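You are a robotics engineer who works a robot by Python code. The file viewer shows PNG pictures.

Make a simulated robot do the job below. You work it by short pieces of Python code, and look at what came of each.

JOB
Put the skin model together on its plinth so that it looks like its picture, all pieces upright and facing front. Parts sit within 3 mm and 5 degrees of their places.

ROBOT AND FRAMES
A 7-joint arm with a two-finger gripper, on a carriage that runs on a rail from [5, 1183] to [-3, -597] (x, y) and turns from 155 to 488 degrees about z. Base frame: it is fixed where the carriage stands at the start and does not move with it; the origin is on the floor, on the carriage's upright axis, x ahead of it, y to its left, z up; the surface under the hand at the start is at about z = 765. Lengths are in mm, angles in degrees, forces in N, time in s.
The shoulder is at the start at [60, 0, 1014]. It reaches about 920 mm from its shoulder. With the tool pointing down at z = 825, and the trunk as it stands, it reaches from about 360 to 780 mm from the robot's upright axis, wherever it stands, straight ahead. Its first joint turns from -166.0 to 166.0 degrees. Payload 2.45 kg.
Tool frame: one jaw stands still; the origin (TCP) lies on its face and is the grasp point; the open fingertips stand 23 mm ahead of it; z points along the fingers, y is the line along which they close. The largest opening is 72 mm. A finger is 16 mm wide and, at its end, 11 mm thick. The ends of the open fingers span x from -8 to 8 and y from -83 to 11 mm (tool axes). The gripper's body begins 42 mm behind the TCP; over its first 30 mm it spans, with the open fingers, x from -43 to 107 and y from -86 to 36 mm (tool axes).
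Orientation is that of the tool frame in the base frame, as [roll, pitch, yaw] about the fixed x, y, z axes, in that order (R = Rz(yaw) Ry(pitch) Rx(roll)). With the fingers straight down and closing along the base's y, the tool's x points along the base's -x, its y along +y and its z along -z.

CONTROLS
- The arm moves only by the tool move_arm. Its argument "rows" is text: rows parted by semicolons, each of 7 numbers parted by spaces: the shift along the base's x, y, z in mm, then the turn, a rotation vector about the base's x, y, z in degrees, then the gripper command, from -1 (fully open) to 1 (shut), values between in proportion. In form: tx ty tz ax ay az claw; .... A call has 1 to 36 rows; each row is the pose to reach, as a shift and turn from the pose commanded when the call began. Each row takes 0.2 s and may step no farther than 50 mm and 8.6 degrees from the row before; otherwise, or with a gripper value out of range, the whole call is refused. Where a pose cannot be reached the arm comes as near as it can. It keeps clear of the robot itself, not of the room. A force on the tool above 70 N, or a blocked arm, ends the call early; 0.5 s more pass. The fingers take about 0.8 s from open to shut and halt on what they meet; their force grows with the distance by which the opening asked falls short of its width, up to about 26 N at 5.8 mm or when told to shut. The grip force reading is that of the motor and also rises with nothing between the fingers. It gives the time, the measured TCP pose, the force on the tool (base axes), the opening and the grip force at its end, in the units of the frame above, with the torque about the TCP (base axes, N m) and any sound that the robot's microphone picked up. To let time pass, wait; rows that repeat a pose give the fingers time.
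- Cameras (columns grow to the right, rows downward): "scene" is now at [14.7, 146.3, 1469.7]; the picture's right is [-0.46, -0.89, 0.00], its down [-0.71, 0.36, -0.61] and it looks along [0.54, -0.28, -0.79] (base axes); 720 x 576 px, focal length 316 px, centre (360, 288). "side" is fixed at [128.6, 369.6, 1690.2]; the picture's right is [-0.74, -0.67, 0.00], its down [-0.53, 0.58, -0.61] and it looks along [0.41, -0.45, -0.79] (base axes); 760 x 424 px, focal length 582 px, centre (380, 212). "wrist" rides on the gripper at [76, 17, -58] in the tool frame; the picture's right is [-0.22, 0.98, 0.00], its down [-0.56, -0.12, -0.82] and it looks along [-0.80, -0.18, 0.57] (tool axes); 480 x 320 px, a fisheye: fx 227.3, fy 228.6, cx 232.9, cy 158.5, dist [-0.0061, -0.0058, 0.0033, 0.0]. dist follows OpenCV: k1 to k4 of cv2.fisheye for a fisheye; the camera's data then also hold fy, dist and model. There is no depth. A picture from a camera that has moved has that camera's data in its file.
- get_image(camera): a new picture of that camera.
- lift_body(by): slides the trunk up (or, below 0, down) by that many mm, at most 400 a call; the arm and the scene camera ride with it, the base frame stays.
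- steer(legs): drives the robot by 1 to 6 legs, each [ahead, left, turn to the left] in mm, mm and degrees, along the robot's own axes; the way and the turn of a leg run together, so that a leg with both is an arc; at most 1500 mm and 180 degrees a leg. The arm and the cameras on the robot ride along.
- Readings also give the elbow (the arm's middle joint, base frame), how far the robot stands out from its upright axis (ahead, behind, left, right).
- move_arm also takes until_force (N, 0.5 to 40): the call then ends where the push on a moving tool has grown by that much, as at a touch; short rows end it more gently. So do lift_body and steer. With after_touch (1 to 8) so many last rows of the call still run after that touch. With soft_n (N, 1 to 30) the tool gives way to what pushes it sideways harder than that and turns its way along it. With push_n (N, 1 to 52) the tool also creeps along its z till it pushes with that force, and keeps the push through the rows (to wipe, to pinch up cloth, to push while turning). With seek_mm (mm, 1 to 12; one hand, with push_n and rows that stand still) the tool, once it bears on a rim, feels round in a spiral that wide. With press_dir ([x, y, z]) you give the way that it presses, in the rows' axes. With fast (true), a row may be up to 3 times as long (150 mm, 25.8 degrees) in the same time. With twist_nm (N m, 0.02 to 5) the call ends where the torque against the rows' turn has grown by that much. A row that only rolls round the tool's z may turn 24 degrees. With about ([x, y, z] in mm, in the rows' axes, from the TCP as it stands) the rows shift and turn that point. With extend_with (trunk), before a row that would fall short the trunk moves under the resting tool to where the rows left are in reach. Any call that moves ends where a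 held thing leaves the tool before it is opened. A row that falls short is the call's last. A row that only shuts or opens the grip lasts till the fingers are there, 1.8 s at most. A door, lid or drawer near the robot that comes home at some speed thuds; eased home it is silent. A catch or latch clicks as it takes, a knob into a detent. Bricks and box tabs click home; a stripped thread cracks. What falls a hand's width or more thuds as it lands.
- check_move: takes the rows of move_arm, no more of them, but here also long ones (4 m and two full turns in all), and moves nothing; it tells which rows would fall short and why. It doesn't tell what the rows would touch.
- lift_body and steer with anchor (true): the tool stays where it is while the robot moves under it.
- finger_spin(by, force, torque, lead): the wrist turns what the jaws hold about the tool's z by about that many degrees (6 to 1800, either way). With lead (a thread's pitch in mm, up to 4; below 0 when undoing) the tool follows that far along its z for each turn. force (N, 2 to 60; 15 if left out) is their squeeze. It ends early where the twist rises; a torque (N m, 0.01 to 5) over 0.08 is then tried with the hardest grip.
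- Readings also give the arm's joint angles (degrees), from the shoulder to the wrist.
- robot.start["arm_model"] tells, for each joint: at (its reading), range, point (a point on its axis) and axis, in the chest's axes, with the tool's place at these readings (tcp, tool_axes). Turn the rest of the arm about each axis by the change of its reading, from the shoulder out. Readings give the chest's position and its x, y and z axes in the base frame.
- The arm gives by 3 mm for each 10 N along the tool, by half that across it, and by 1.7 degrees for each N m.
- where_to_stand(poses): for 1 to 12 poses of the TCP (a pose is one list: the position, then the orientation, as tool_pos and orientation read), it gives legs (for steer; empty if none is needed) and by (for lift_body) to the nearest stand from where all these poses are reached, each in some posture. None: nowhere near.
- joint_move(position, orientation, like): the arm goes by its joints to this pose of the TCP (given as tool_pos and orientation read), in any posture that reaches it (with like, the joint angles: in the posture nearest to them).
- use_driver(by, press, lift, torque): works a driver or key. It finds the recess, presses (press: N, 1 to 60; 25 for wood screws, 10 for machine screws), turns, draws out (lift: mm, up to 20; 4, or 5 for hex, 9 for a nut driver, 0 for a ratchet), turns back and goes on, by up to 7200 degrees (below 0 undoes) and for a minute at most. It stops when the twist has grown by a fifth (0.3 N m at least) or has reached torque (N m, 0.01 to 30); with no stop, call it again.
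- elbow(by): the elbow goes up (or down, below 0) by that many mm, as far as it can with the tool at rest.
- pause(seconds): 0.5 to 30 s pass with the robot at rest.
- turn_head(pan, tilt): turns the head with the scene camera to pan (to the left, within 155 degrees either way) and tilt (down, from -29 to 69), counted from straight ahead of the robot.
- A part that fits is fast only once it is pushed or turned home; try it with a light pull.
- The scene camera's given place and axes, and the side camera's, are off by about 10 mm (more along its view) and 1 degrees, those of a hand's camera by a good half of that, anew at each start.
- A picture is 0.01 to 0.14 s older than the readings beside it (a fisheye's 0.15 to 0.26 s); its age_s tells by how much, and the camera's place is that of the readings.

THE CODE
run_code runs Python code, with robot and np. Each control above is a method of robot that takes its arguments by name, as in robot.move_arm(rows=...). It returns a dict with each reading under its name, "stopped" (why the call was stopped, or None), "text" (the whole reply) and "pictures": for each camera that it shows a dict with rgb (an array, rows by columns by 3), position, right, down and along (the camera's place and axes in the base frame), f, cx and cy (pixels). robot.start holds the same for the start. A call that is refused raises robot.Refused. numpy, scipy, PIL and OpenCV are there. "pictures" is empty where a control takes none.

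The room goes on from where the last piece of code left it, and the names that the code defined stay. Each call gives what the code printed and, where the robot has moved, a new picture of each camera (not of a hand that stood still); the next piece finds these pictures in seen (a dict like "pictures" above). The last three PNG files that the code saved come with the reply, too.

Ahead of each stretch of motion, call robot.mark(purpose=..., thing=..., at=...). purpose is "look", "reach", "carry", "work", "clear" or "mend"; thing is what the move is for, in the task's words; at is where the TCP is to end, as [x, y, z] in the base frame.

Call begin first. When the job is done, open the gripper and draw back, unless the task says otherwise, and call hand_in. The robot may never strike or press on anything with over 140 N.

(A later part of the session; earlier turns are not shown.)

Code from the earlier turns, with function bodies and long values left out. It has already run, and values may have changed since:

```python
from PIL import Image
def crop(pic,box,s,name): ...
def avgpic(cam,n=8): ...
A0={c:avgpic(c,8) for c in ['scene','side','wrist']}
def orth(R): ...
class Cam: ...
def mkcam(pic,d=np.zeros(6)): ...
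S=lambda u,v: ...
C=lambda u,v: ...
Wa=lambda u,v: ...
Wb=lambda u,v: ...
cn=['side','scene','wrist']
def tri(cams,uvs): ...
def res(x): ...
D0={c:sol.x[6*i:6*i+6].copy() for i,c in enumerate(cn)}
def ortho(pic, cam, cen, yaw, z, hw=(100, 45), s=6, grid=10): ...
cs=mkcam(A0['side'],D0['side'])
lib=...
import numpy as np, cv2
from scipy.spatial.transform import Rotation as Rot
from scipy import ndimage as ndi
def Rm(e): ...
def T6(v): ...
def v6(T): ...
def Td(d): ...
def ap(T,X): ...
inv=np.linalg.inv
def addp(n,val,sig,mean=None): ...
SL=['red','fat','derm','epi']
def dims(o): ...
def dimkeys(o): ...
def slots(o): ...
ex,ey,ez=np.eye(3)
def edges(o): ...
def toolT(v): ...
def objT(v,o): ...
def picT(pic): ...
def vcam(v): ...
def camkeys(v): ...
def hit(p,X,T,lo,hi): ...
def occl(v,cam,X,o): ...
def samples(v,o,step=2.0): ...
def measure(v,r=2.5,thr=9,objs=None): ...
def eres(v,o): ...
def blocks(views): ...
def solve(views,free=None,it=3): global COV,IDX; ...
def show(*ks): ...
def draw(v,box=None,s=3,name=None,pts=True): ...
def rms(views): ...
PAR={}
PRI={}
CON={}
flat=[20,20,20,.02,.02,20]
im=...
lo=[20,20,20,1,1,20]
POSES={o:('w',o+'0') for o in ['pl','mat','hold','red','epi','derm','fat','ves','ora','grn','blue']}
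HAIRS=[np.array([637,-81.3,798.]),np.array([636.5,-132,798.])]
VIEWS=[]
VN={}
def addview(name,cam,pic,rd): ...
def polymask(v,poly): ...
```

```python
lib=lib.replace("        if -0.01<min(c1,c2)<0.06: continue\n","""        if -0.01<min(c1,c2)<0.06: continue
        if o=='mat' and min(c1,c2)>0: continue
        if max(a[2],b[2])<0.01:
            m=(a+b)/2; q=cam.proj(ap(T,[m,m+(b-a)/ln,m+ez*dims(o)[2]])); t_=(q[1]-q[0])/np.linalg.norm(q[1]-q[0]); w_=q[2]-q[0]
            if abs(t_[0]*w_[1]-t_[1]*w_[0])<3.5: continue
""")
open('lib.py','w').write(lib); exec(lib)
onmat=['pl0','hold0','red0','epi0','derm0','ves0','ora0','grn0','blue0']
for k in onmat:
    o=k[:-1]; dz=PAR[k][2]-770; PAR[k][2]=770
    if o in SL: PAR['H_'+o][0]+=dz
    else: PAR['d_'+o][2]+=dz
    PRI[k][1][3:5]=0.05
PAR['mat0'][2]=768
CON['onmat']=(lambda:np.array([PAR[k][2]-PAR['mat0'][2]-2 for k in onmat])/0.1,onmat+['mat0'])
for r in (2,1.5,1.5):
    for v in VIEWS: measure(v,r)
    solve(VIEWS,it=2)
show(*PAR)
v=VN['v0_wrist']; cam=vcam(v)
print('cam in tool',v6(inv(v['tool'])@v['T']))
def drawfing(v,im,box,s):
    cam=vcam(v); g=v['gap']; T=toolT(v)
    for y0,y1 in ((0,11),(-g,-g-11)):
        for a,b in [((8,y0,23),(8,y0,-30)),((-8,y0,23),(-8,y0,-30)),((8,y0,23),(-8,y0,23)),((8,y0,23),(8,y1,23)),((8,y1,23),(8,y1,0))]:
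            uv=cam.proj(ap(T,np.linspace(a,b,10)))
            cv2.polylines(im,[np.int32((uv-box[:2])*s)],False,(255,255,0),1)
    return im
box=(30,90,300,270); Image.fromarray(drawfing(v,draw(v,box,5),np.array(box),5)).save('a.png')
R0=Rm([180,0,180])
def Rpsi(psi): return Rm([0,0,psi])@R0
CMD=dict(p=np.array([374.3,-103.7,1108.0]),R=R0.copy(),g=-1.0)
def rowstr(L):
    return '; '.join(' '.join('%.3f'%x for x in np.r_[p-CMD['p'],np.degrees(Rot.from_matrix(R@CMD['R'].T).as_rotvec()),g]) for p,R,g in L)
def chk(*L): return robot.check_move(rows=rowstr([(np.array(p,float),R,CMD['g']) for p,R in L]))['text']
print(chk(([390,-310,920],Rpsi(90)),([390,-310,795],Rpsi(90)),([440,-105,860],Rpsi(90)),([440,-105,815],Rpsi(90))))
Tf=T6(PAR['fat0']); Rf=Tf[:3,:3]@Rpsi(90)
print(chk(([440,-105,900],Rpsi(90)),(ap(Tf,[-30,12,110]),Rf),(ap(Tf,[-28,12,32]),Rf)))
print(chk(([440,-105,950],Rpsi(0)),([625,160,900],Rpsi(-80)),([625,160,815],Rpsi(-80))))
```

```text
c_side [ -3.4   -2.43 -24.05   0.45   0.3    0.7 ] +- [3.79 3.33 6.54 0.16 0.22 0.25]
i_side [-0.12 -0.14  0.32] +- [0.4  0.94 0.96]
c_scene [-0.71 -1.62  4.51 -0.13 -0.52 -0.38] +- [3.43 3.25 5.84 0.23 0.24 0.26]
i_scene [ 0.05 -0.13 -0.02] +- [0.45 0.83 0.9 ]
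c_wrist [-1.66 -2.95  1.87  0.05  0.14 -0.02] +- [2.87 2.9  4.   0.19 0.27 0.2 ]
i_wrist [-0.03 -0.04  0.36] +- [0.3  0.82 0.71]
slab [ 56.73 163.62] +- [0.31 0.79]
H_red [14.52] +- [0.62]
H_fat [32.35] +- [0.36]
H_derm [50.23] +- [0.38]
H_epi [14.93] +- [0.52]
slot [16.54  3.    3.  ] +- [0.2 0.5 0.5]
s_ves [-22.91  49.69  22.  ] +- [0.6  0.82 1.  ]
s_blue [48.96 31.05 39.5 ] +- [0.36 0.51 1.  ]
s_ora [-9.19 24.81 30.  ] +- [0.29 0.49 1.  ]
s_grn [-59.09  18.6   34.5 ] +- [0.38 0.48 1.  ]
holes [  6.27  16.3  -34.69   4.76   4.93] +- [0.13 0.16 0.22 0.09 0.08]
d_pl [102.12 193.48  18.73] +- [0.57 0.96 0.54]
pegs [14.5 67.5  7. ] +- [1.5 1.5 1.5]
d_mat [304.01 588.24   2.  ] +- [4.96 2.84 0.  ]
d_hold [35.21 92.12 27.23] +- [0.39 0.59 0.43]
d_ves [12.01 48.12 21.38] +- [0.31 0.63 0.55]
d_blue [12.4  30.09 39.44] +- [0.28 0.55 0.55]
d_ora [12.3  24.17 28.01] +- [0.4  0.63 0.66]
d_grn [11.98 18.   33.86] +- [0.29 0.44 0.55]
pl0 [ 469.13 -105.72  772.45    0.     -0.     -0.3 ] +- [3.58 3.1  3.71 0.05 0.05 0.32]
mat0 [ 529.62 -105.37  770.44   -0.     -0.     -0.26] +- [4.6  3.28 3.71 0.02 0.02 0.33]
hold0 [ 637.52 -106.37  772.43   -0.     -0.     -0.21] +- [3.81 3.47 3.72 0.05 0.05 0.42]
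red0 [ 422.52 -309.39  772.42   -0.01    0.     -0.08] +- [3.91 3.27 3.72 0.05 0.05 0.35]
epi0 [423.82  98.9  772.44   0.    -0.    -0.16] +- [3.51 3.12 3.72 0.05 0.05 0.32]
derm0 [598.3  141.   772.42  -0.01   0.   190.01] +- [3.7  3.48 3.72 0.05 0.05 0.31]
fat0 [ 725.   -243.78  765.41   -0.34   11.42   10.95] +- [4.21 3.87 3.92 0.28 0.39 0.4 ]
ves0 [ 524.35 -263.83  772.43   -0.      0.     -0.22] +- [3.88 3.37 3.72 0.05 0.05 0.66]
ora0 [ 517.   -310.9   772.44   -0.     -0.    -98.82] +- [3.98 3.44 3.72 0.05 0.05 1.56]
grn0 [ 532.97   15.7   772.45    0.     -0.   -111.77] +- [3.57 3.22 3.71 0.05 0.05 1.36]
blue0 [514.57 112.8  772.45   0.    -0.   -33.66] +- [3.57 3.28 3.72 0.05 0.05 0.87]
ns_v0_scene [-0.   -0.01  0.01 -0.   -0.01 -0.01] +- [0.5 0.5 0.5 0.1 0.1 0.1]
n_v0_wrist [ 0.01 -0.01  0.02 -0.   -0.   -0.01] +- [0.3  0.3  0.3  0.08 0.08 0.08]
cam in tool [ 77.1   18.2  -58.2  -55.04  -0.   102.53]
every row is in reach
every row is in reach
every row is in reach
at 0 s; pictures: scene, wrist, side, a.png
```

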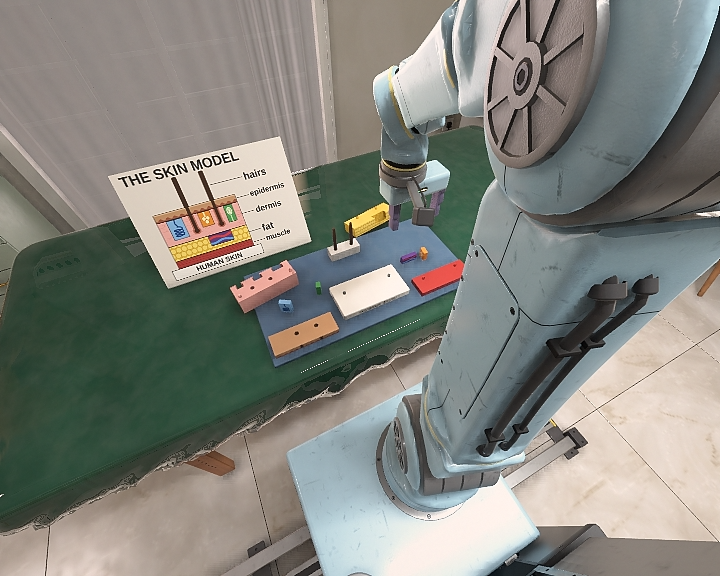

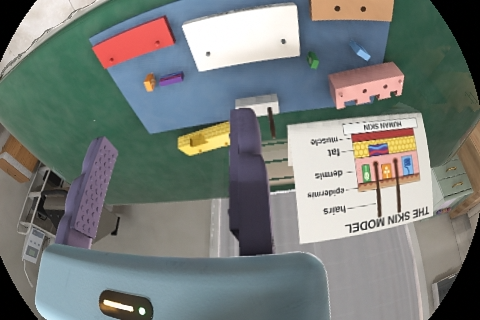

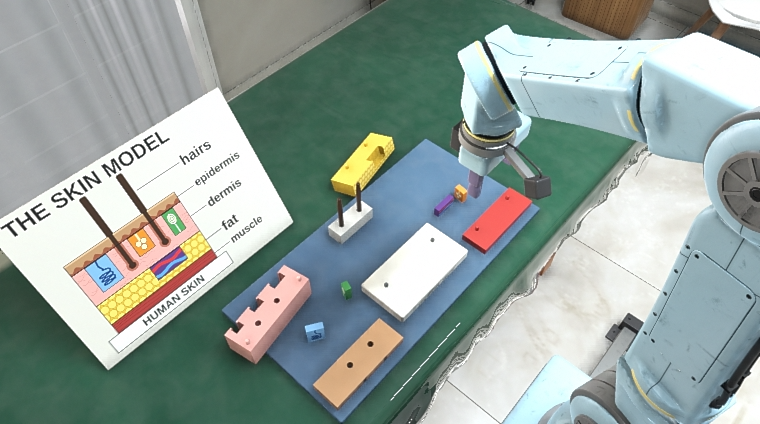

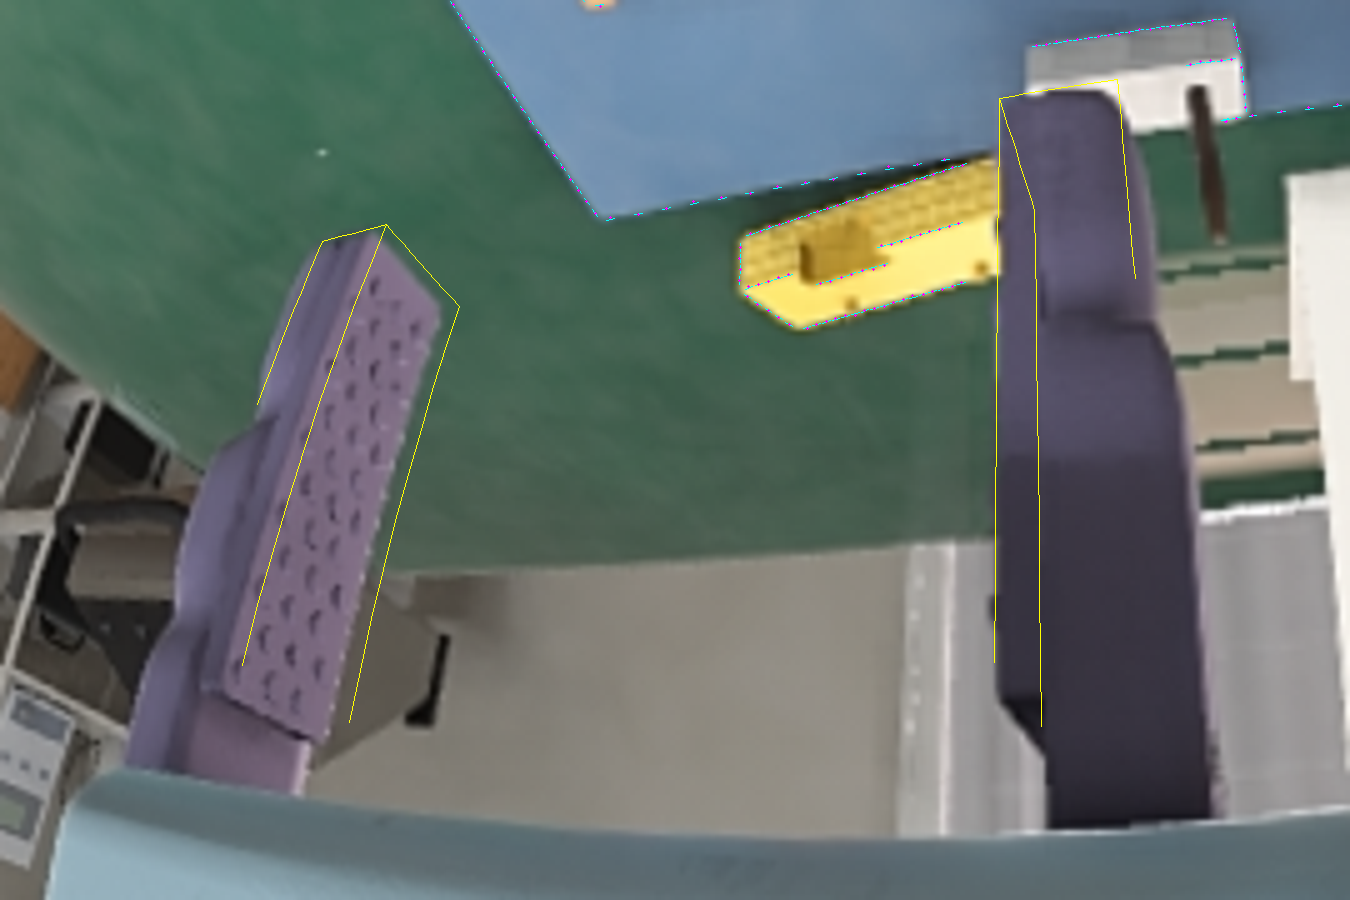

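```python
from scipy.spatial.transform import Slerp
MOUNT=T6(np.array([76.1,16.9,-58.2,-55.04,0,102.53]))
LOG=[]
def plan(wps,step=36,astep=7.5,blend=2,ease=2):
    # wps: (p,R,g); rounded path with eased ends, one entry per row
    Ps=[CMD['p']]+[np.array(w[0],float) for w in wps]; Rs=[CMD['R']]; Gs=[CMD['g']]; st=[]
    for w in wps:
        Rs.append(Rs[-1] if len(w)<2 or w[1] is None else w[1]); Gs.append(Gs[-1] if len(w)<3 or w[2] is None else w[2]); st.append(w[3] if len(w)>3 else step)
    t=[0]
    for i in range(len(wps)):
        a=np.degrees(Rot.from_matrix(Rs[i+1]@Rs[i].T).magnitude())
        t.append(t[-1]+max(np.linalg.norm(Ps[i+1]-Ps[i])/st[i],a/astep,0.3))
    t=np.array(t); n=int(np.ceil(t[-1]+blend)); t*=(n-blend)/t[-1]
    sl=Slerp(t,Rot.from_matrix(Rs)); Ps=np.array(Ps); out=[]
    for k in range(1,n+1):
        tt=np.clip(np.linspace(k-blend,k,21),0,t[-1])
        out.append((np.array([np.interp(tt,t,Ps[:,j]).mean() for j in range(3)]),sl(tt).mean().as_matrix(),float(np.interp(tt,t,Gs).mean())))
    return out
def run(L,**kw):
    global last
    while L:
        part,L=L[:36],L[36:]
        last=robot.move_arm(rows=rowstr(part),**kw)
        CMD.update(p=part[-1][0].copy(),R=part[-1][1].copy(),g=part[-1][2])
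        if last['stopped']:
            CMD.update(p=np.array(last['tool_pos'],float)); break
    LOG.append((dict(CMD),{k:x for k,x in last.items() if k!='pictures'}))
    print('stopped',last['stopped'],'| cmd',CMD['p'],'|',*['%s %s;'%(k,last[k]) for k in last if k not in('pictures','text','stopped','stands out','chest axes','head pan, tilt','elbow','trunk travel left (down, up)','robot x, y, heading')])
    if 'wrist' in last['pictures']: print('   tool by camera data',v6(picT(last['pictures']['wrist'])@inv(MOUNT)))
    return last
def go(*wps,step=36,astep=7.5,blend=2,**kw): return run(plan(wps,step,astep,blend),**kw)
def snap(name,cams=('wrist','side','scene'),n=6):
    out=[]; pics={c:avgpic(c,n) for c in cams}; T=picT(pics['wrist'])@inv(MOUNT)
    for c in cams:
        v=addview(name,c,pics[c],last); v['tool']=T; VIEWS.append(v); out.append(v)
    print('   snap tool',v6(T)); return out
T=picT(A0['wrist'])@inv(MOUNT)
for v in VIEWS: v['tool']=T
robot.mark(purpose='reach',thing='muscle layer',at=[393,-310,797])
go(([388,-310,900],Rpsi(90),-1))
print(last['text'])
vs=snap('v1'); draw(vs[0],None,3,'a.png');
```

```text
stopped None | cmd [ 388. -310.  900.] | clock 3.3; tool_pos [387.2, -310.5, 899.7]; orientation [179.9, 0.0, -90.0]; ft_force [1.1, -0.3, 0.3]; moment [-0.01, 0.02, 0.01]; finger_gap 72.3; grip_force 0.0; joint angles [48.8, 32.4, 7.0, 116.3, -16.8, 36.9, -136.2]; joints allow a turn about the tool's z of [360.0, -70.0]; chest position [-0.4, 0.4, 1014.5];
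clock: 3.3
tool_pos: [387.2, -310.5, 899.7]
orientation: [179.9, 0.0, -90.0]
ft_force: [1.1, -0.3, 0.3]
moment: [-0.01, 0.02, 0.01]
finger_gap: 72.3
grip_force: 0.0
joint angles: [48.8, 32.4, 7.0, 116.3, -16.8, 36.9, -136.2]
elbow: [228.0, -186.8, 1336.7]
joints allow a turn about the tool's z of: [360.0, -70.0]
trunk travel left (down, up): [-497.0, 93.0]
robot x, y, heading: [-0.4, 1.8, -0.2]
stands out: [473.0, 228.0, 1393.0, 808.0]
chest position: [-0.4, 0.4, 1014.5]
chest axes: [[1.0, 0.0, 0.0], [0.0, 1.0, -0.0001], [0.0, 0.0001, 1.0]]
head pan, tilt: [-27.1, 52.4]
   snap tool [ 387.31 -309.98  898.34  179.87   -0.01  -89.88]
at 3 s; pictures: scene, wrist, side, a.png
```

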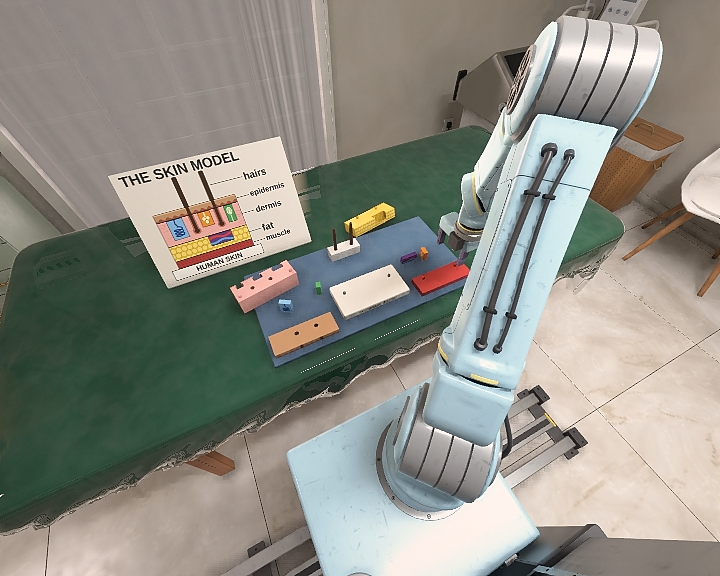

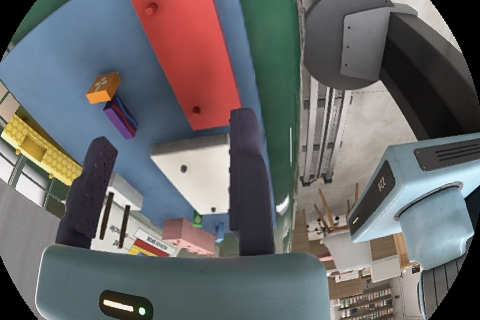

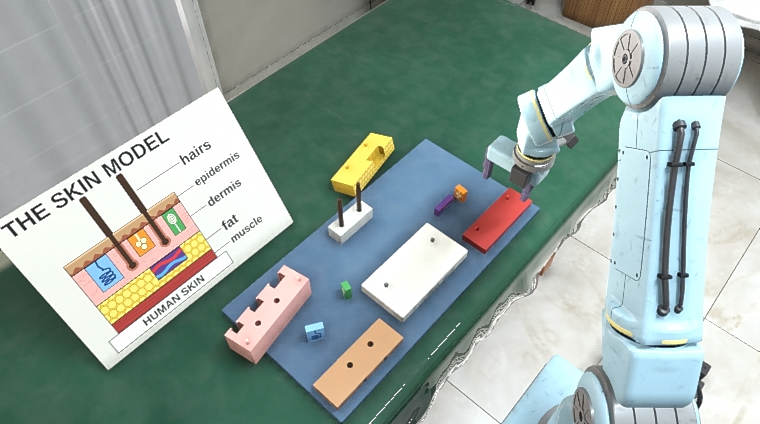

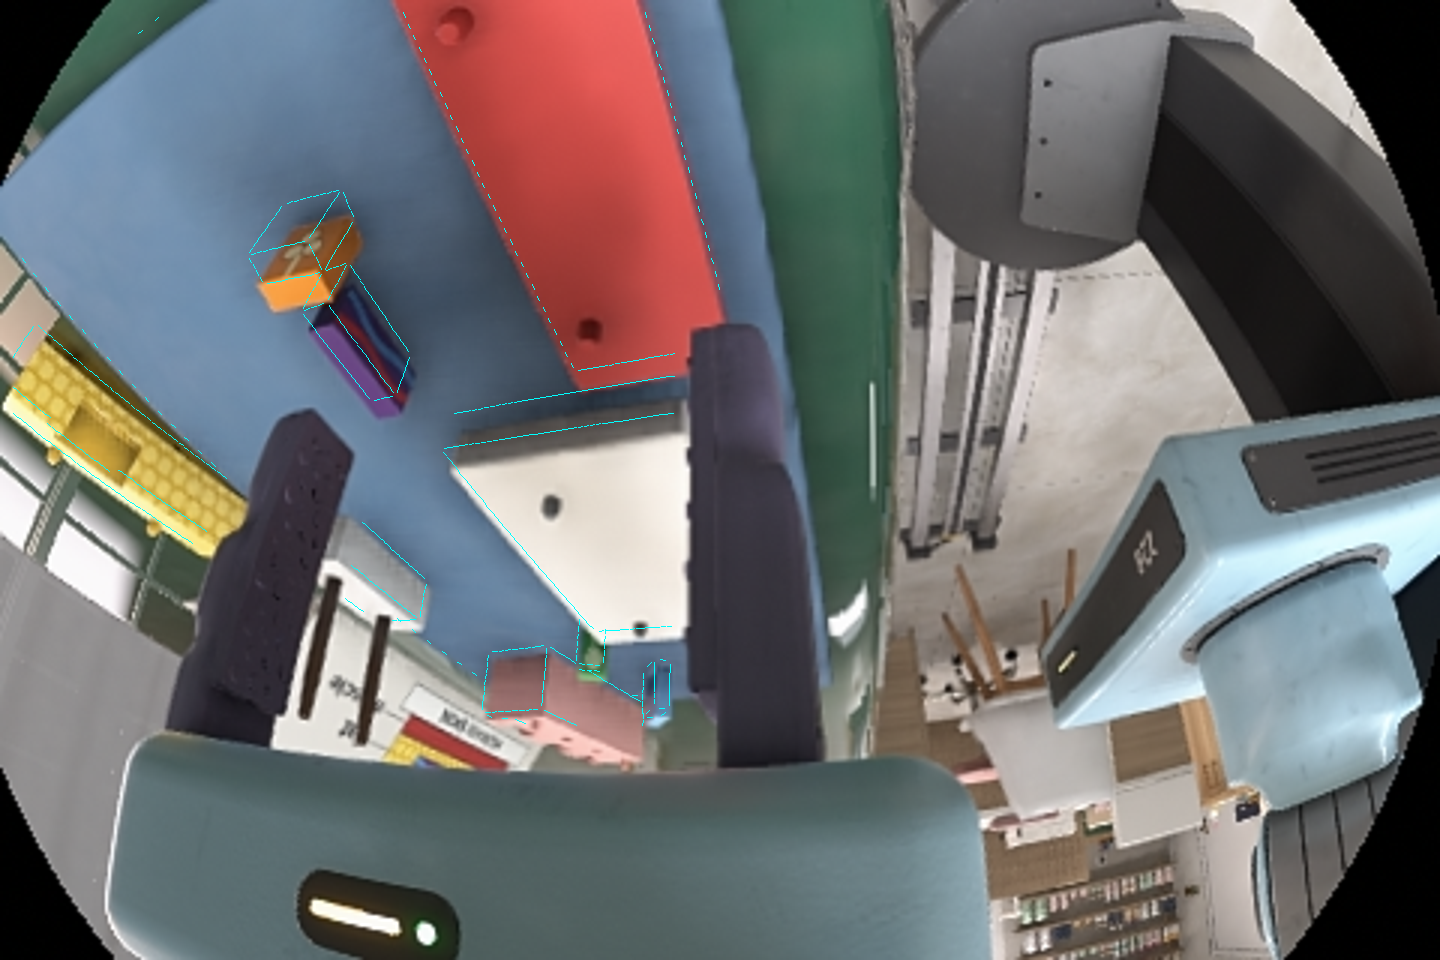

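```python
def corner(o,sx,sy,top): return lambda v: ap(objT(v,o),dims(o)*np.array([sx/2,sy/2,top]))
def cpt(v,o,sx,sy,top,uv,sg=0.7): v.setdefault('pts',[]).append((corner(o,sx,sy,top),dimkeys(o)+[v['poses'][o][1]],np.array(uv,float),sg))
v=VN['v1_wrist']; v['pts']=[]
for o,sx,sy,top,uv in [('red',1,1,1,(583,391)),('pl',1,-1,1,(448,470)),('pl',1,1,1,(604,645)),('fat',-1,-1,1,(3,405)),('fat',-1,-1,0,(48,337)),('ves',1,1,1,(377,418)),('ves',-1,1,1,(402,413)),('ora',1,1,1,(257,284)),('ora',-1,1,1,(271,312))]:
    cpt(v,o,sx,sy,top,np.array(uv)/3,1.0)
for k in PRI:
    if k.startswith('n_'): PRI[k][1][:]=[.5,.5,.5,.1,.1,.1]
addp('fing',[8,0,23,72.3],[.4,.3,.5,.7])
def fingres():
    v=VN['v0_wrist']; a,y,z,g=PAR['fing']
    return ((vcam(v).proj(ap(toolT(v),[(a,y,z),(a,y-g,z),(-a,y-g,z)]))-np.array([(230,110.6),(105.6,136),(118.6,151.4)]))/0.7).ravel()
CON['fing']=(fingres,['fing','c_wrist','i_wrist'])
solve(VIEWS,it=12)
VN['v1_side']['w']=0.5; VN['v1_scene']['w']=0.5
polymask(VN['v1_scene'],[(490,215),(445,340),(720,340),(720,215)])
def refit(vs,rs=(2.5,2,1.5),free=None,views=None):
    for r in rs:
        for v in vs: measure(v,r)
        solve(views or VIEWS,free,it=2)
refit(VIEWS)
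rms(VIEWS); show(*PAR); print(fingres())
draw(v,(0,0,300,270),4.5,'a.png');
am=robot.start['arm_model']
def fk(rd):
    T=np.eye(4)
    for q,q0,p,a in zip(rd['joint angles'],am['at'],am['point'],am['axis']):
        a=np.array(a)/np.linalg.norm(a); J=np.eye(4); J[:3,:3]=Rot.from_rotvec(a*np.radians(q-q0)).as_matrix(); J[:3,3]=p-J[:3,:3]@p; T=T@J
    E=np.eye(4); E[:3,:3]=orth(np.array(am['tool_axes']).T); E[:3,3]=am['tcp']; T=T@E; T[:3,3]+=rd['chest position']; return T
print(v6(fk(last)), seen['wrist']['position'], v['pic']['position'])
```

```text
v0_side side {'pl': (154, 0.09), 'mat': (38, 0.17), 'hold': (75, 0.07), 'red': (72, 0.07), 'epi': (133, 0.05), 'derm': (216, 0.06), 'fat': (114, 0.11), 'ves': (35, 0.08), 'ora': (17, 0.23), 'grn': (24, 0.25), 'blue': (26, 0.13)}
v0_scene scene {'pl': (128, 0.1), 'mat': (66, 0.11), 'hold': (45, 0.05), 'red': (51, 0.05), 'epi': (106, 0.06), 'derm': (119, 0.08), 'fat': (53, 0.1), 'ves': (21, 0.08), 'ora': (11, 0.25), 'grn': (11, 0.1), 'blue': (20, 0.2)}
v0_wrist wrist {'pl': (127, 0.1), 'mat': (73, 0.25), 'hold': (35, 0.12), 'red': (99, 0.07), 'epi': (78, 0.08), 'derm': (166, 0.08), 'fat': (66, 0.08), 'ves': (36, 0.12), 'ora': (21, 0.21), 'grn': (21, 0.18), 'blue': (27, 0.17)}
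v1_wrist wrist {'pl': (112, 0.22), 'mat': (30, 0.49), 'hold': (44, 0.05), 'red': (71, 0.14), 'derm': (70, 0.15), 'fat': (108, 0.12), 'ves': (73, 0.08), 'ora': (61, 0.17), 'grn': (16, 0.23), 'blue': (7, 0.24)}
v1_side side {'pl': (154, 0.11), 'mat': (63, 0.19), 'hold': (75, 0.1), 'red': (98, 0.09), 'epi': (133, 0.05), 'derm': (216, 0.07), 'fat': (114, 0.11), 'ves': (34, 0.12), 'ora': (20, 0.24), 'grn': (24, 0.25), 'blue': (26, 0.1)}
v1_scene scene {'pl': (128, 0.11), 'mat': (68, 0.1), 'hold': (46, 0.05), 'red': (57, 0.05), 'epi': (106, 0.07), 'derm': (119, 0.06), 'fat': (76, 0.07), 'ves': (20, 0.07), 'ora': (12, 0.22), 'grn': (11, 0.07), 'blue': (20, 0.19)}
c_side [ -1.41  -1.21 -18.56   0.38   0.23   0.46] +- [2.64 1.99 4.86 0.13 0.16 0.17]
i_side [ 0.12 -0.4   0.55] +- [0.37 0.91 0.95]
c_scene [ 0.34 -2.02  8.57 -0.21 -0.65 -0.6 ] +- [2.31 1.84 4.31 0.19 0.19 0.18]
i_scene [ 0.11 -0.13  0.01] +- [0.44 0.8  0.89]
c_wrist [-0.39 -4.07  1.5   0.21  0.27 -0.24] +- [0.55 0.53 1.02 0.15 0.23 0.13]
i_wrist [-0.19 -0.35 -0.03] +- [0.19 0.71 0.6 ]
slab [ 55.84 161.54] +- [0.2 0.5]
H_red [14.05] +- [0.3]
H_fat [31.66] +- [0.22]
H_derm [49.7] +- [0.27]
H_epi [14.93] +- [0.4]
slot [16.25  3.    3.  ] +- [0.17 0.5  0.5 ]
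s_ves [-22.6   49.49  22.  ] +- [0.55 0.78 1.  ]
s_blue [48.29 30.72 39.5 ] +- [0.3  0.47 1.  ]
s_ora [-9.11 24.53 30.  ] +- [0.26 0.45 1.  ]
s_grn [-58.41  18.39  34.5 ] +- [0.3  0.44 1.  ]
holes [  6.16  16.09 -34.26   4.69   4.85] +- [0.11 0.14 0.17 0.08 0.07]
d_pl [100.46 190.66  19.17] +- [0.37 0.57 0.26]
pegs [14.5 67.5  7. ] +- [1.5 1.5 1.5]
d_mat [303.8 581.3   2. ] +- [4.96 1.78 0.  ]
d_hold [34.7  90.81 27.04] +- [0.31 0.43 0.25]
d_ves [11.85 47.74 20.53] +- [0.19 0.28 0.23]
d_blue [12.13 29.46 39.35] +- [0.25 0.52 0.42]
d_ora [11.85 23.93 28.7 ] +- [0.18 0.25 0.25]
d_grn [11.79 17.77 33.8 ] +- [0.26 0.34 0.35]
pl0 [ 465.31 -102.52  777.48    0.01   -0.01   -0.  ] +- [0.75 0.62 0.95 0.05 0.05 0.22]
mat0 [ 523.02 -102.28  775.41    0.      0.     -0.02] +- [2.71 0.8  0.95 0.02 0.02 0.23]
hold0 [ 631.57 -102.65  777.4    -0.     -0.     -0.05] +- [0.95 0.98 0.96 0.05 0.05 0.32]
red0 [ 420.6  -304.18  777.39   -0.      0.01    0.13] +- [0.6  0.59 0.95 0.05 0.05 0.23]
epi0 [420.02  99.03 777.41   0.01  -0.     0.09] +- [1.34 1.01 0.96 0.05 0.05 0.24]
derm0 [591.92 141.29 777.35  -0.02   0.01 190.23] +- [1.5  1.33 0.96 0.05 0.05 0.22]
fat0 [ 717.55 -237.33  771.36   -0.16   11.94   11.31] +- [1.11 1.2  1.1  0.18 0.25 0.3 ]
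ves0 [ 521.05 -259.05  777.4    -0.      0.      0.04] +- [0.62 0.62 0.95 0.05 0.05 0.38]
ora0 [ 513.14 -304.31  777.43    0.     -0.01  -98.5 ] +- [0.66 0.63 0.95 0.05 0.05 0.61]
grn0 [ 528.04   17.31  777.43    0.     -0.   -111.25] +- [1.1  0.93 0.96 0.05 0.05 1.21]
blue0 [509.27 113.06 777.43   0.    -0.   -32.84] +- [1.38 1.14 0.96 0.05 0.05 0.78]
ns_v0_scene [-0.01  0.01 -0.02 -0.   -0.01 -0.  ] +- [0.48 0.48 0.46 0.07 0.07 0.07]
n_v0_wrist [-0.1   0.35 -0.12 -0.05 -0.05  0.02] +- [0.46 0.48 0.45 0.08 0.09 0.07]
n_v1_wrist [ 0.38  0.08  0.19  0.05  0.06 -0.03] +- [0.48 0.47 0.45 0.09 0.09 0.08]
ns_v1_scene [ 0.02 -0.02  0.03 -0.   -0.01 -0.01] +- [0.48 0.48 0.46 0.07 0.07 0.08]
fing [ 7.66  0.15 23.01 73.1 ] +- [0.25 0.28 0.49 0.57]
[-1.03  0.43 -0.27 -0.27  1.16  0.08]
[ 386.41 -309.46  899.39  179.85   -0.01  -89.92] [ 370.7 -386.1  956.6] [ 370.7 -386.1  956.6]
at 3 s; pictures: a.png
```

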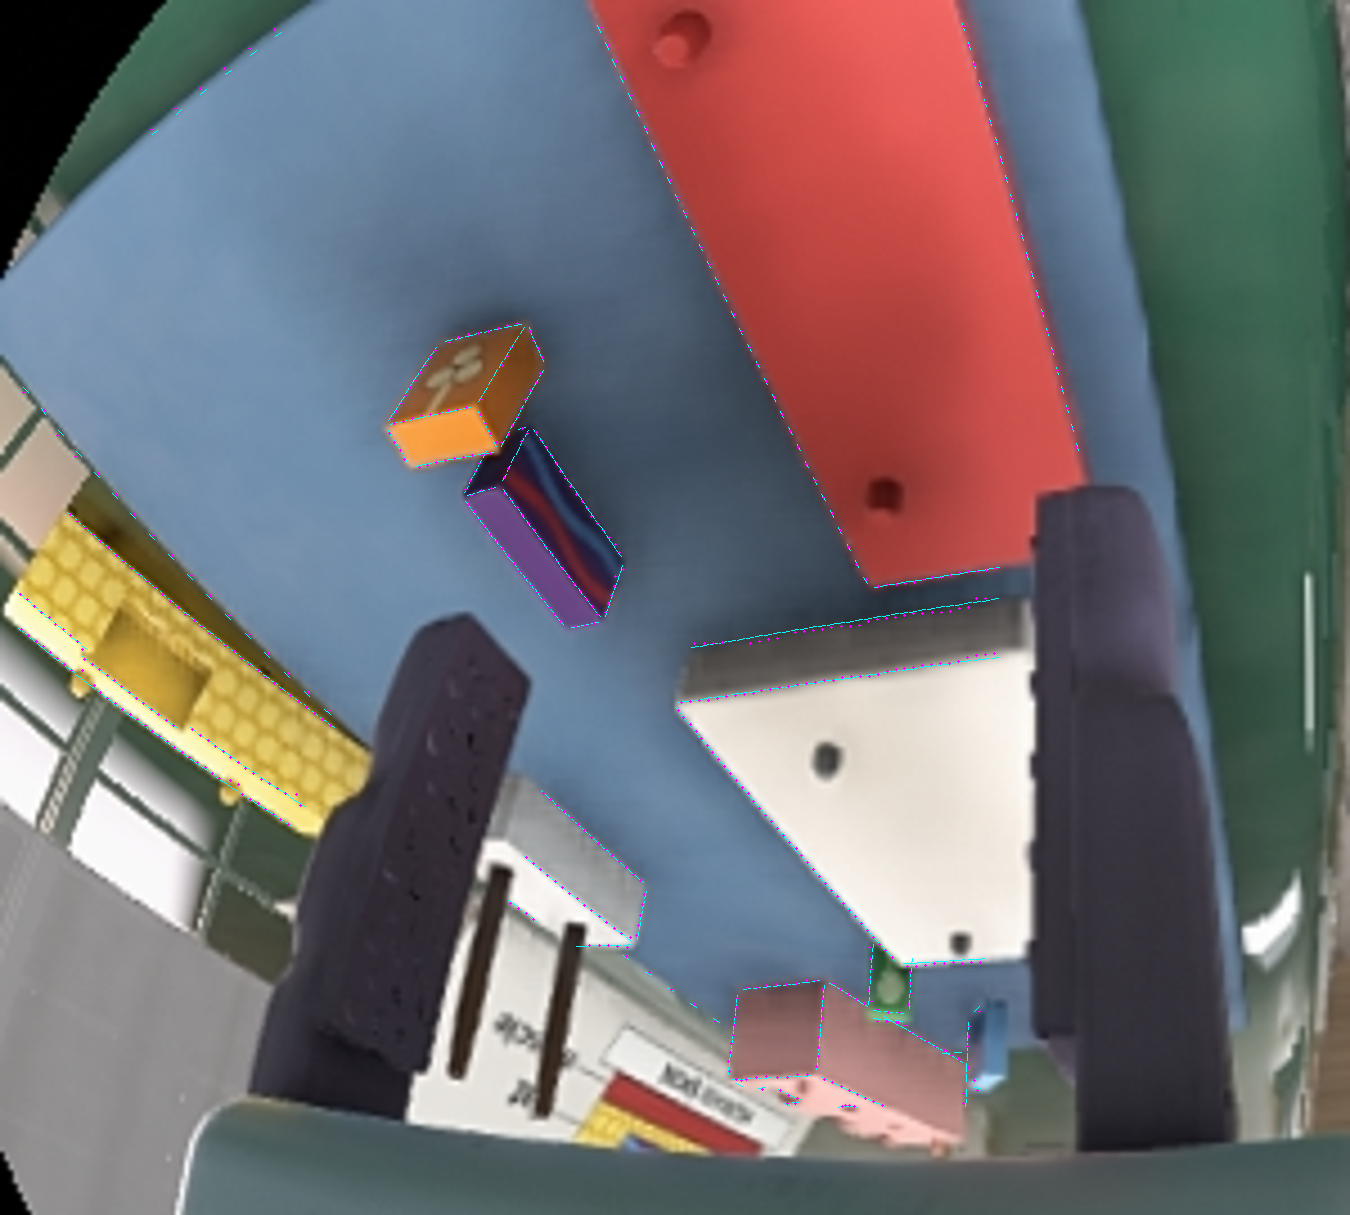

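```python
def blob(v,uv,r=4):
    img=v['pic']['rgbf'].mean(2); uv=np.array(uv,float)
    for _ in range(3):
        yy,xx=np.mgrid[0:img.shape[0],0:img.shape[1]]; d=np.hypot(xx+.5-uv[0],yy+.5-uv[1])
        bg=np.median(img[(d>r)&(d<r+2)]); w=np.clip(bg-img,0,None)*(d<=r); w=np.clip(w/w.max()-0.1,0,0.5)
        uv=np.array([(w*(xx+.5)).sum(),(w*(yy+.5)).sum()])/w.sum()
    return uv
Tp=T6(PAR['pl0'])
for s in (1,-1):
    cams=[];uvs=[]
    for n in ['v0_side','v0_scene','v0_wrist','v1_wrist']:
        v=VN[n]; c=vcam(v); uv=blob(v,c.proj(ap(Tp,[14.5,s*66.5,22.5]))[0],6 if (n=='v1_wrist' and s<0) else 3.5); cams.append(c); uvs.append(uv)
        print(n,ap(inv(Tp),c.onz(uv,Tp[2,3]+19.2+3.5)))
    print('peg',ap(inv(Tp),tri(cams,uvs)))
Tr=T6(PAR['red0']); c=vcam(VN['v1_wrist'])
Image.fromarray(np.vstack([ortho(VN['v1_wrist']['pic'],c,PAR['red0'][:2],PAR['red0'][5],z,hw=(90,32),s=7) for z in (791.45,798.5)])).save('a.png')
go(([390.5,-304.2,830],Rpsi(90),-1),([391.6,-304.2,803],None,-1,15))
vs=snap('v2',('wrist',)); refit(vs); show('n_v2_wrist','red0','pl0','c_wrist'); draw(vs[0],None,3,'b.png'); print(v6(fk(last)))
```

```text
v0_side [[14.78 66.26 22.68]]
v0_scene [[14.68 66.14 22.68]]
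v0_wrist [[14.68 66.45 22.68]]
v1_wrist [[15.17 69.84 22.68]]
peg [14.13 66.53 23.87]
v0_side [[ 14.74 -66.93  22.71]]
v0_scene [[ 14.79 -66.79  22.71]]
v0_wrist [[ 14.4  -66.61  22.71]]
v1_wrist [[ 15.01 -65.36  22.71]]
peg [ 14.33 -66.48  23.41]
stopped None | cmd [ 391.6 -304.2  803. ] | clock 5.0; tool_pos [391.5, -305.9, 811.8]; orientation [-177.1, -0.2, -90.0]; ft_force [-6.8, -0.2, 26.7]; moment [0.02, -1.78, 0.06]; finger_gap 69.6; grip_force 0.2; joint angles [48.6, 42.8, 6.8, 118.5, -14.7, 19.5, -129.3]; joints allow a turn about the tool's z of [360.0, -80.0]; chest position [-0.7, 0.3, 1014.1];
   snap tool [ 391.73 -305.08  812.17 -177.05   -0.36  -90.05]
n_v2_wrist [ 0.15  0.04  0.12 -0.13  0.07 -0.04] +- [0.26 0.27 0.27 0.06 0.07 0.07]
red0 [ 420.83 -303.55  777.83   -0.      0.      0.1 ] +- [0.48 0.51 0.8  0.05 0.05 0.22]
pl0 [ 465.32 -102.48  777.92    0.01   -0.02    0.02] +- [0.67 0.57 0.79 0.05 0.05 0.22]
c_wrist [-0.64 -3.82  1.32  0.17  0.38 -0.17] +- [0.55 0.52 0.92 0.14 0.23 0.13]
[ 391.2  -305.55  811.39 -177.13   -0.27  -90.  ]
at 5 s; pictures: scene, wrist, side, a.png, b.png
```

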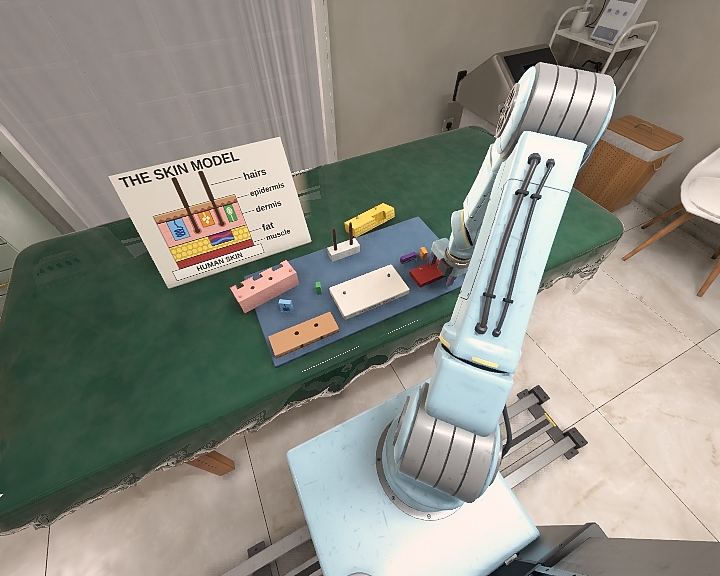

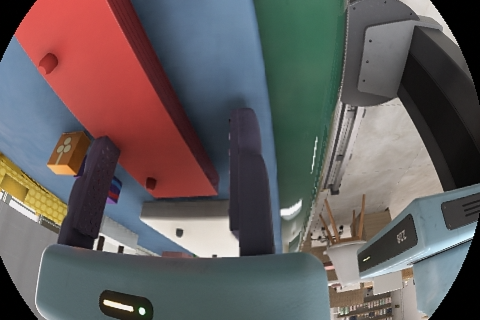

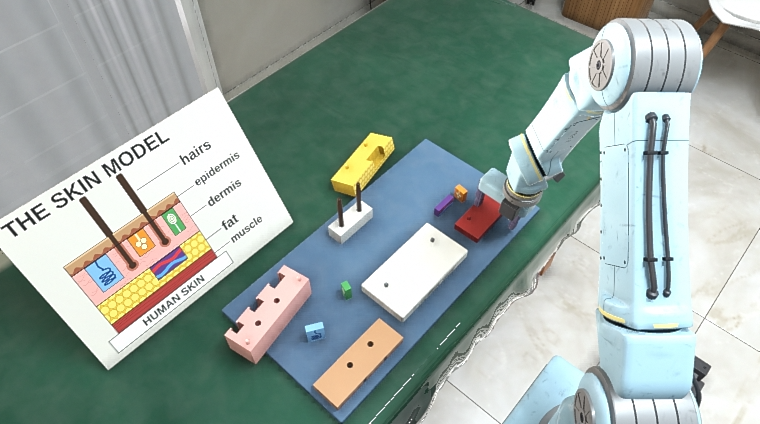

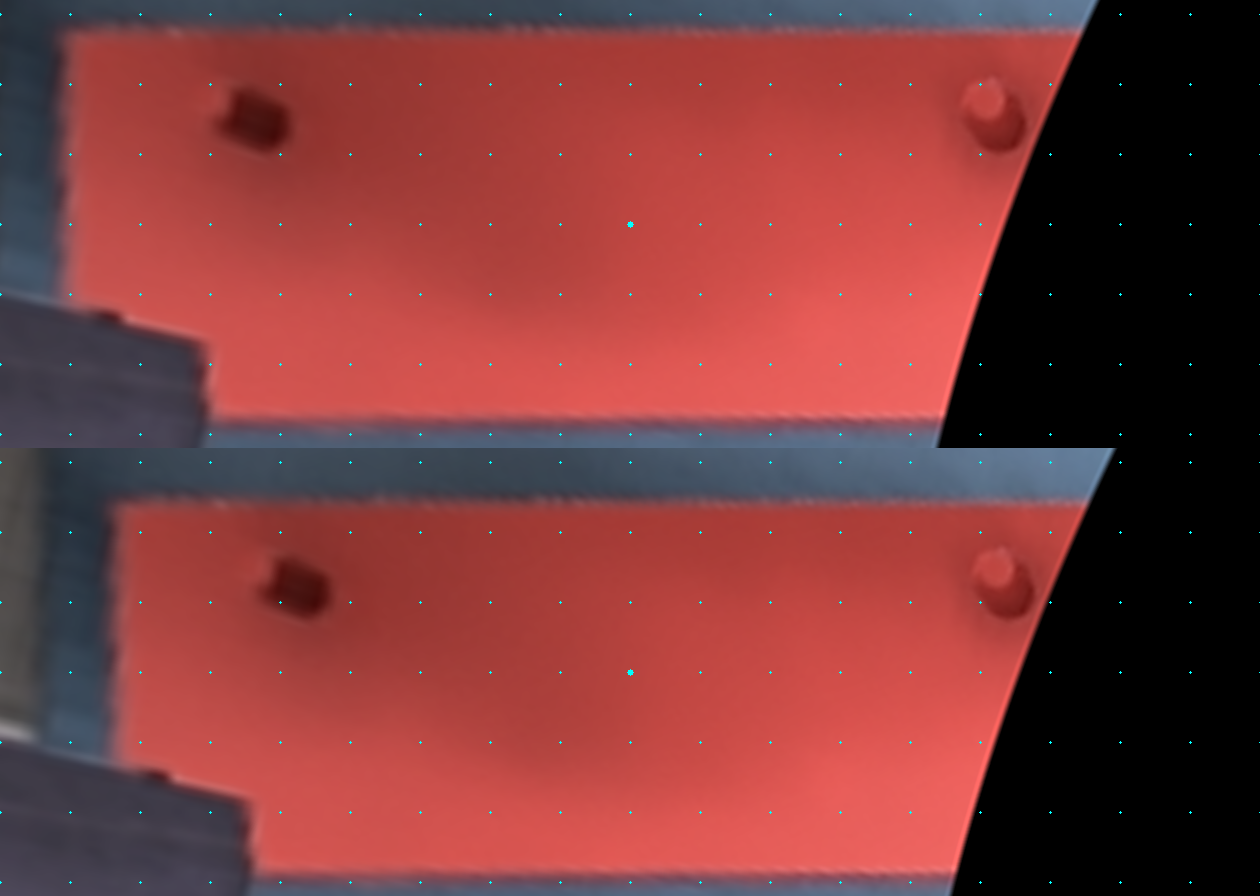

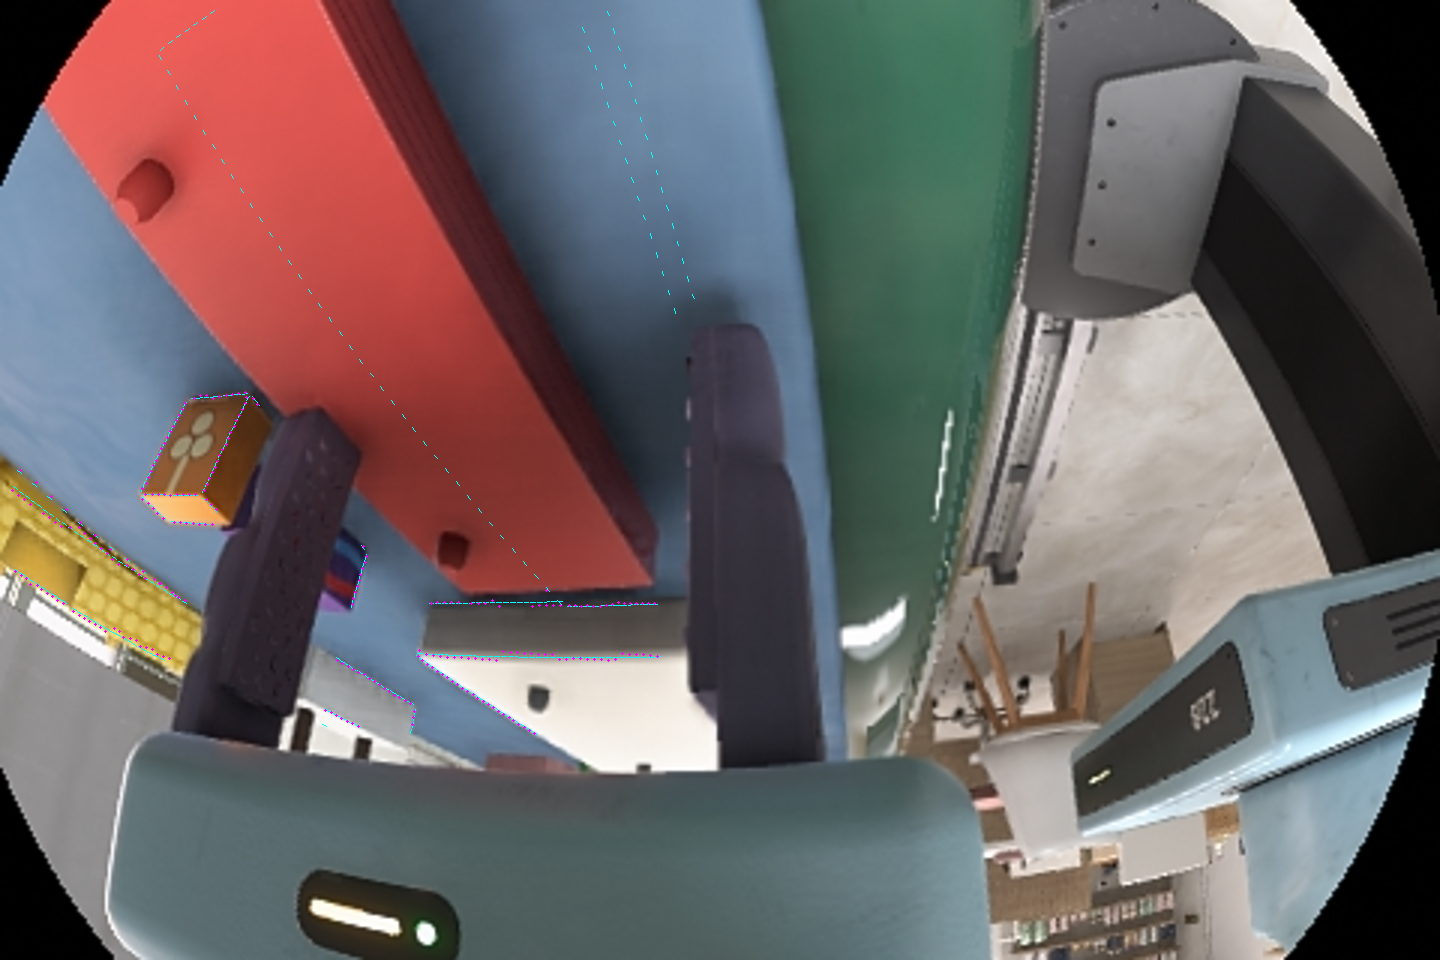

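```python
print(last['text'])
robot.mark(purpose='mend',thing='muscle layer',at=[392,-304,835])
go(([392,-304.2,835],None,-1,20))
addp('red1',PAR['red0']+[22,0,0,0,0,0],[20,20,1,.05,.05,10]); POSES['red']=('w','red1'); onmat.append('red1'); CON['onmat']=(CON['onmat'][0],onmat+['mat0'])
v=VN['v2_wrist']; v['poses']['red']=POSES['red']; v['M'].pop('red',None)
c=vcam(v); print(c.onz(np.array([(462,592),(651,583),(318,0),(45,105)])/3,791.7))
vs=snap('v3'); draw(vs[0],None,3,'a.png'); draw(vs[1],(210,120,550,424),4,'b.png');
```

```text
clock: 5.0
tool_pos: [391.5, -305.9, 811.8]
orientation: [-177.1, -0.2, -90.0]
ft_force: [-6.8, -0.2, 26.7]
moment: [0.02, -1.78, 0.06]
finger_gap: 69.6
grip_force: 0.2
joint angles: [48.6, 42.8, 6.8, 118.5, -14.7, 19.5, -129.3]
elbow: [263.6, -222.2, 1288.0]
joints allow a turn about the tool's z of: [360.0, -80.0]
trunk travel left (down, up): [-497.0, 93.0]
robot x, y, heading: [-0.4, 1.8, -0.2]
stands out: [475.0, 228.0, 1393.0, 808.0]
chest position: [-0.7, 0.3, 1014.1]
chest axes: [[1.0, -0.0002, 0.0015], [0.0002, 1.0, -0.0007], [-0.0015, 0.0007, 1.0]]
head pan, tilt: [-27.1, 52.4]
stopped None | cmd [ 392.  -304.2  835. ] | clock 6.0; tool_pos [392.4, -304.9, 833.6]; orientation [-179.9, 0.0, -89.9]; ft_force [0.2, -0.4, -0.1]; moment [-0.01, -0.02, -0.02]; finger_gap 72.1; grip_force 0.1; joint angles [47.1, 40.1, 6.0, 117.3, -16.7, 26.7, -130.2]; joints allow a turn about the tool's z of [360.0, -80.0]; chest position [-0.5, -0.2, 1012.8];
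[[ 475.73 -233.59  791.7 ]
 [ 419.67 -235.57  791.7 ]
 [ 421.76 -377.92  791.7 ]
 [ 477.22 -390.09  791.7 ]]
   snap tool [ 393.54 -304.46  835.81  179.99   -0.07  -89.97]
at 6 s; pictures: scene, wrist, side, a.png, b.png
```

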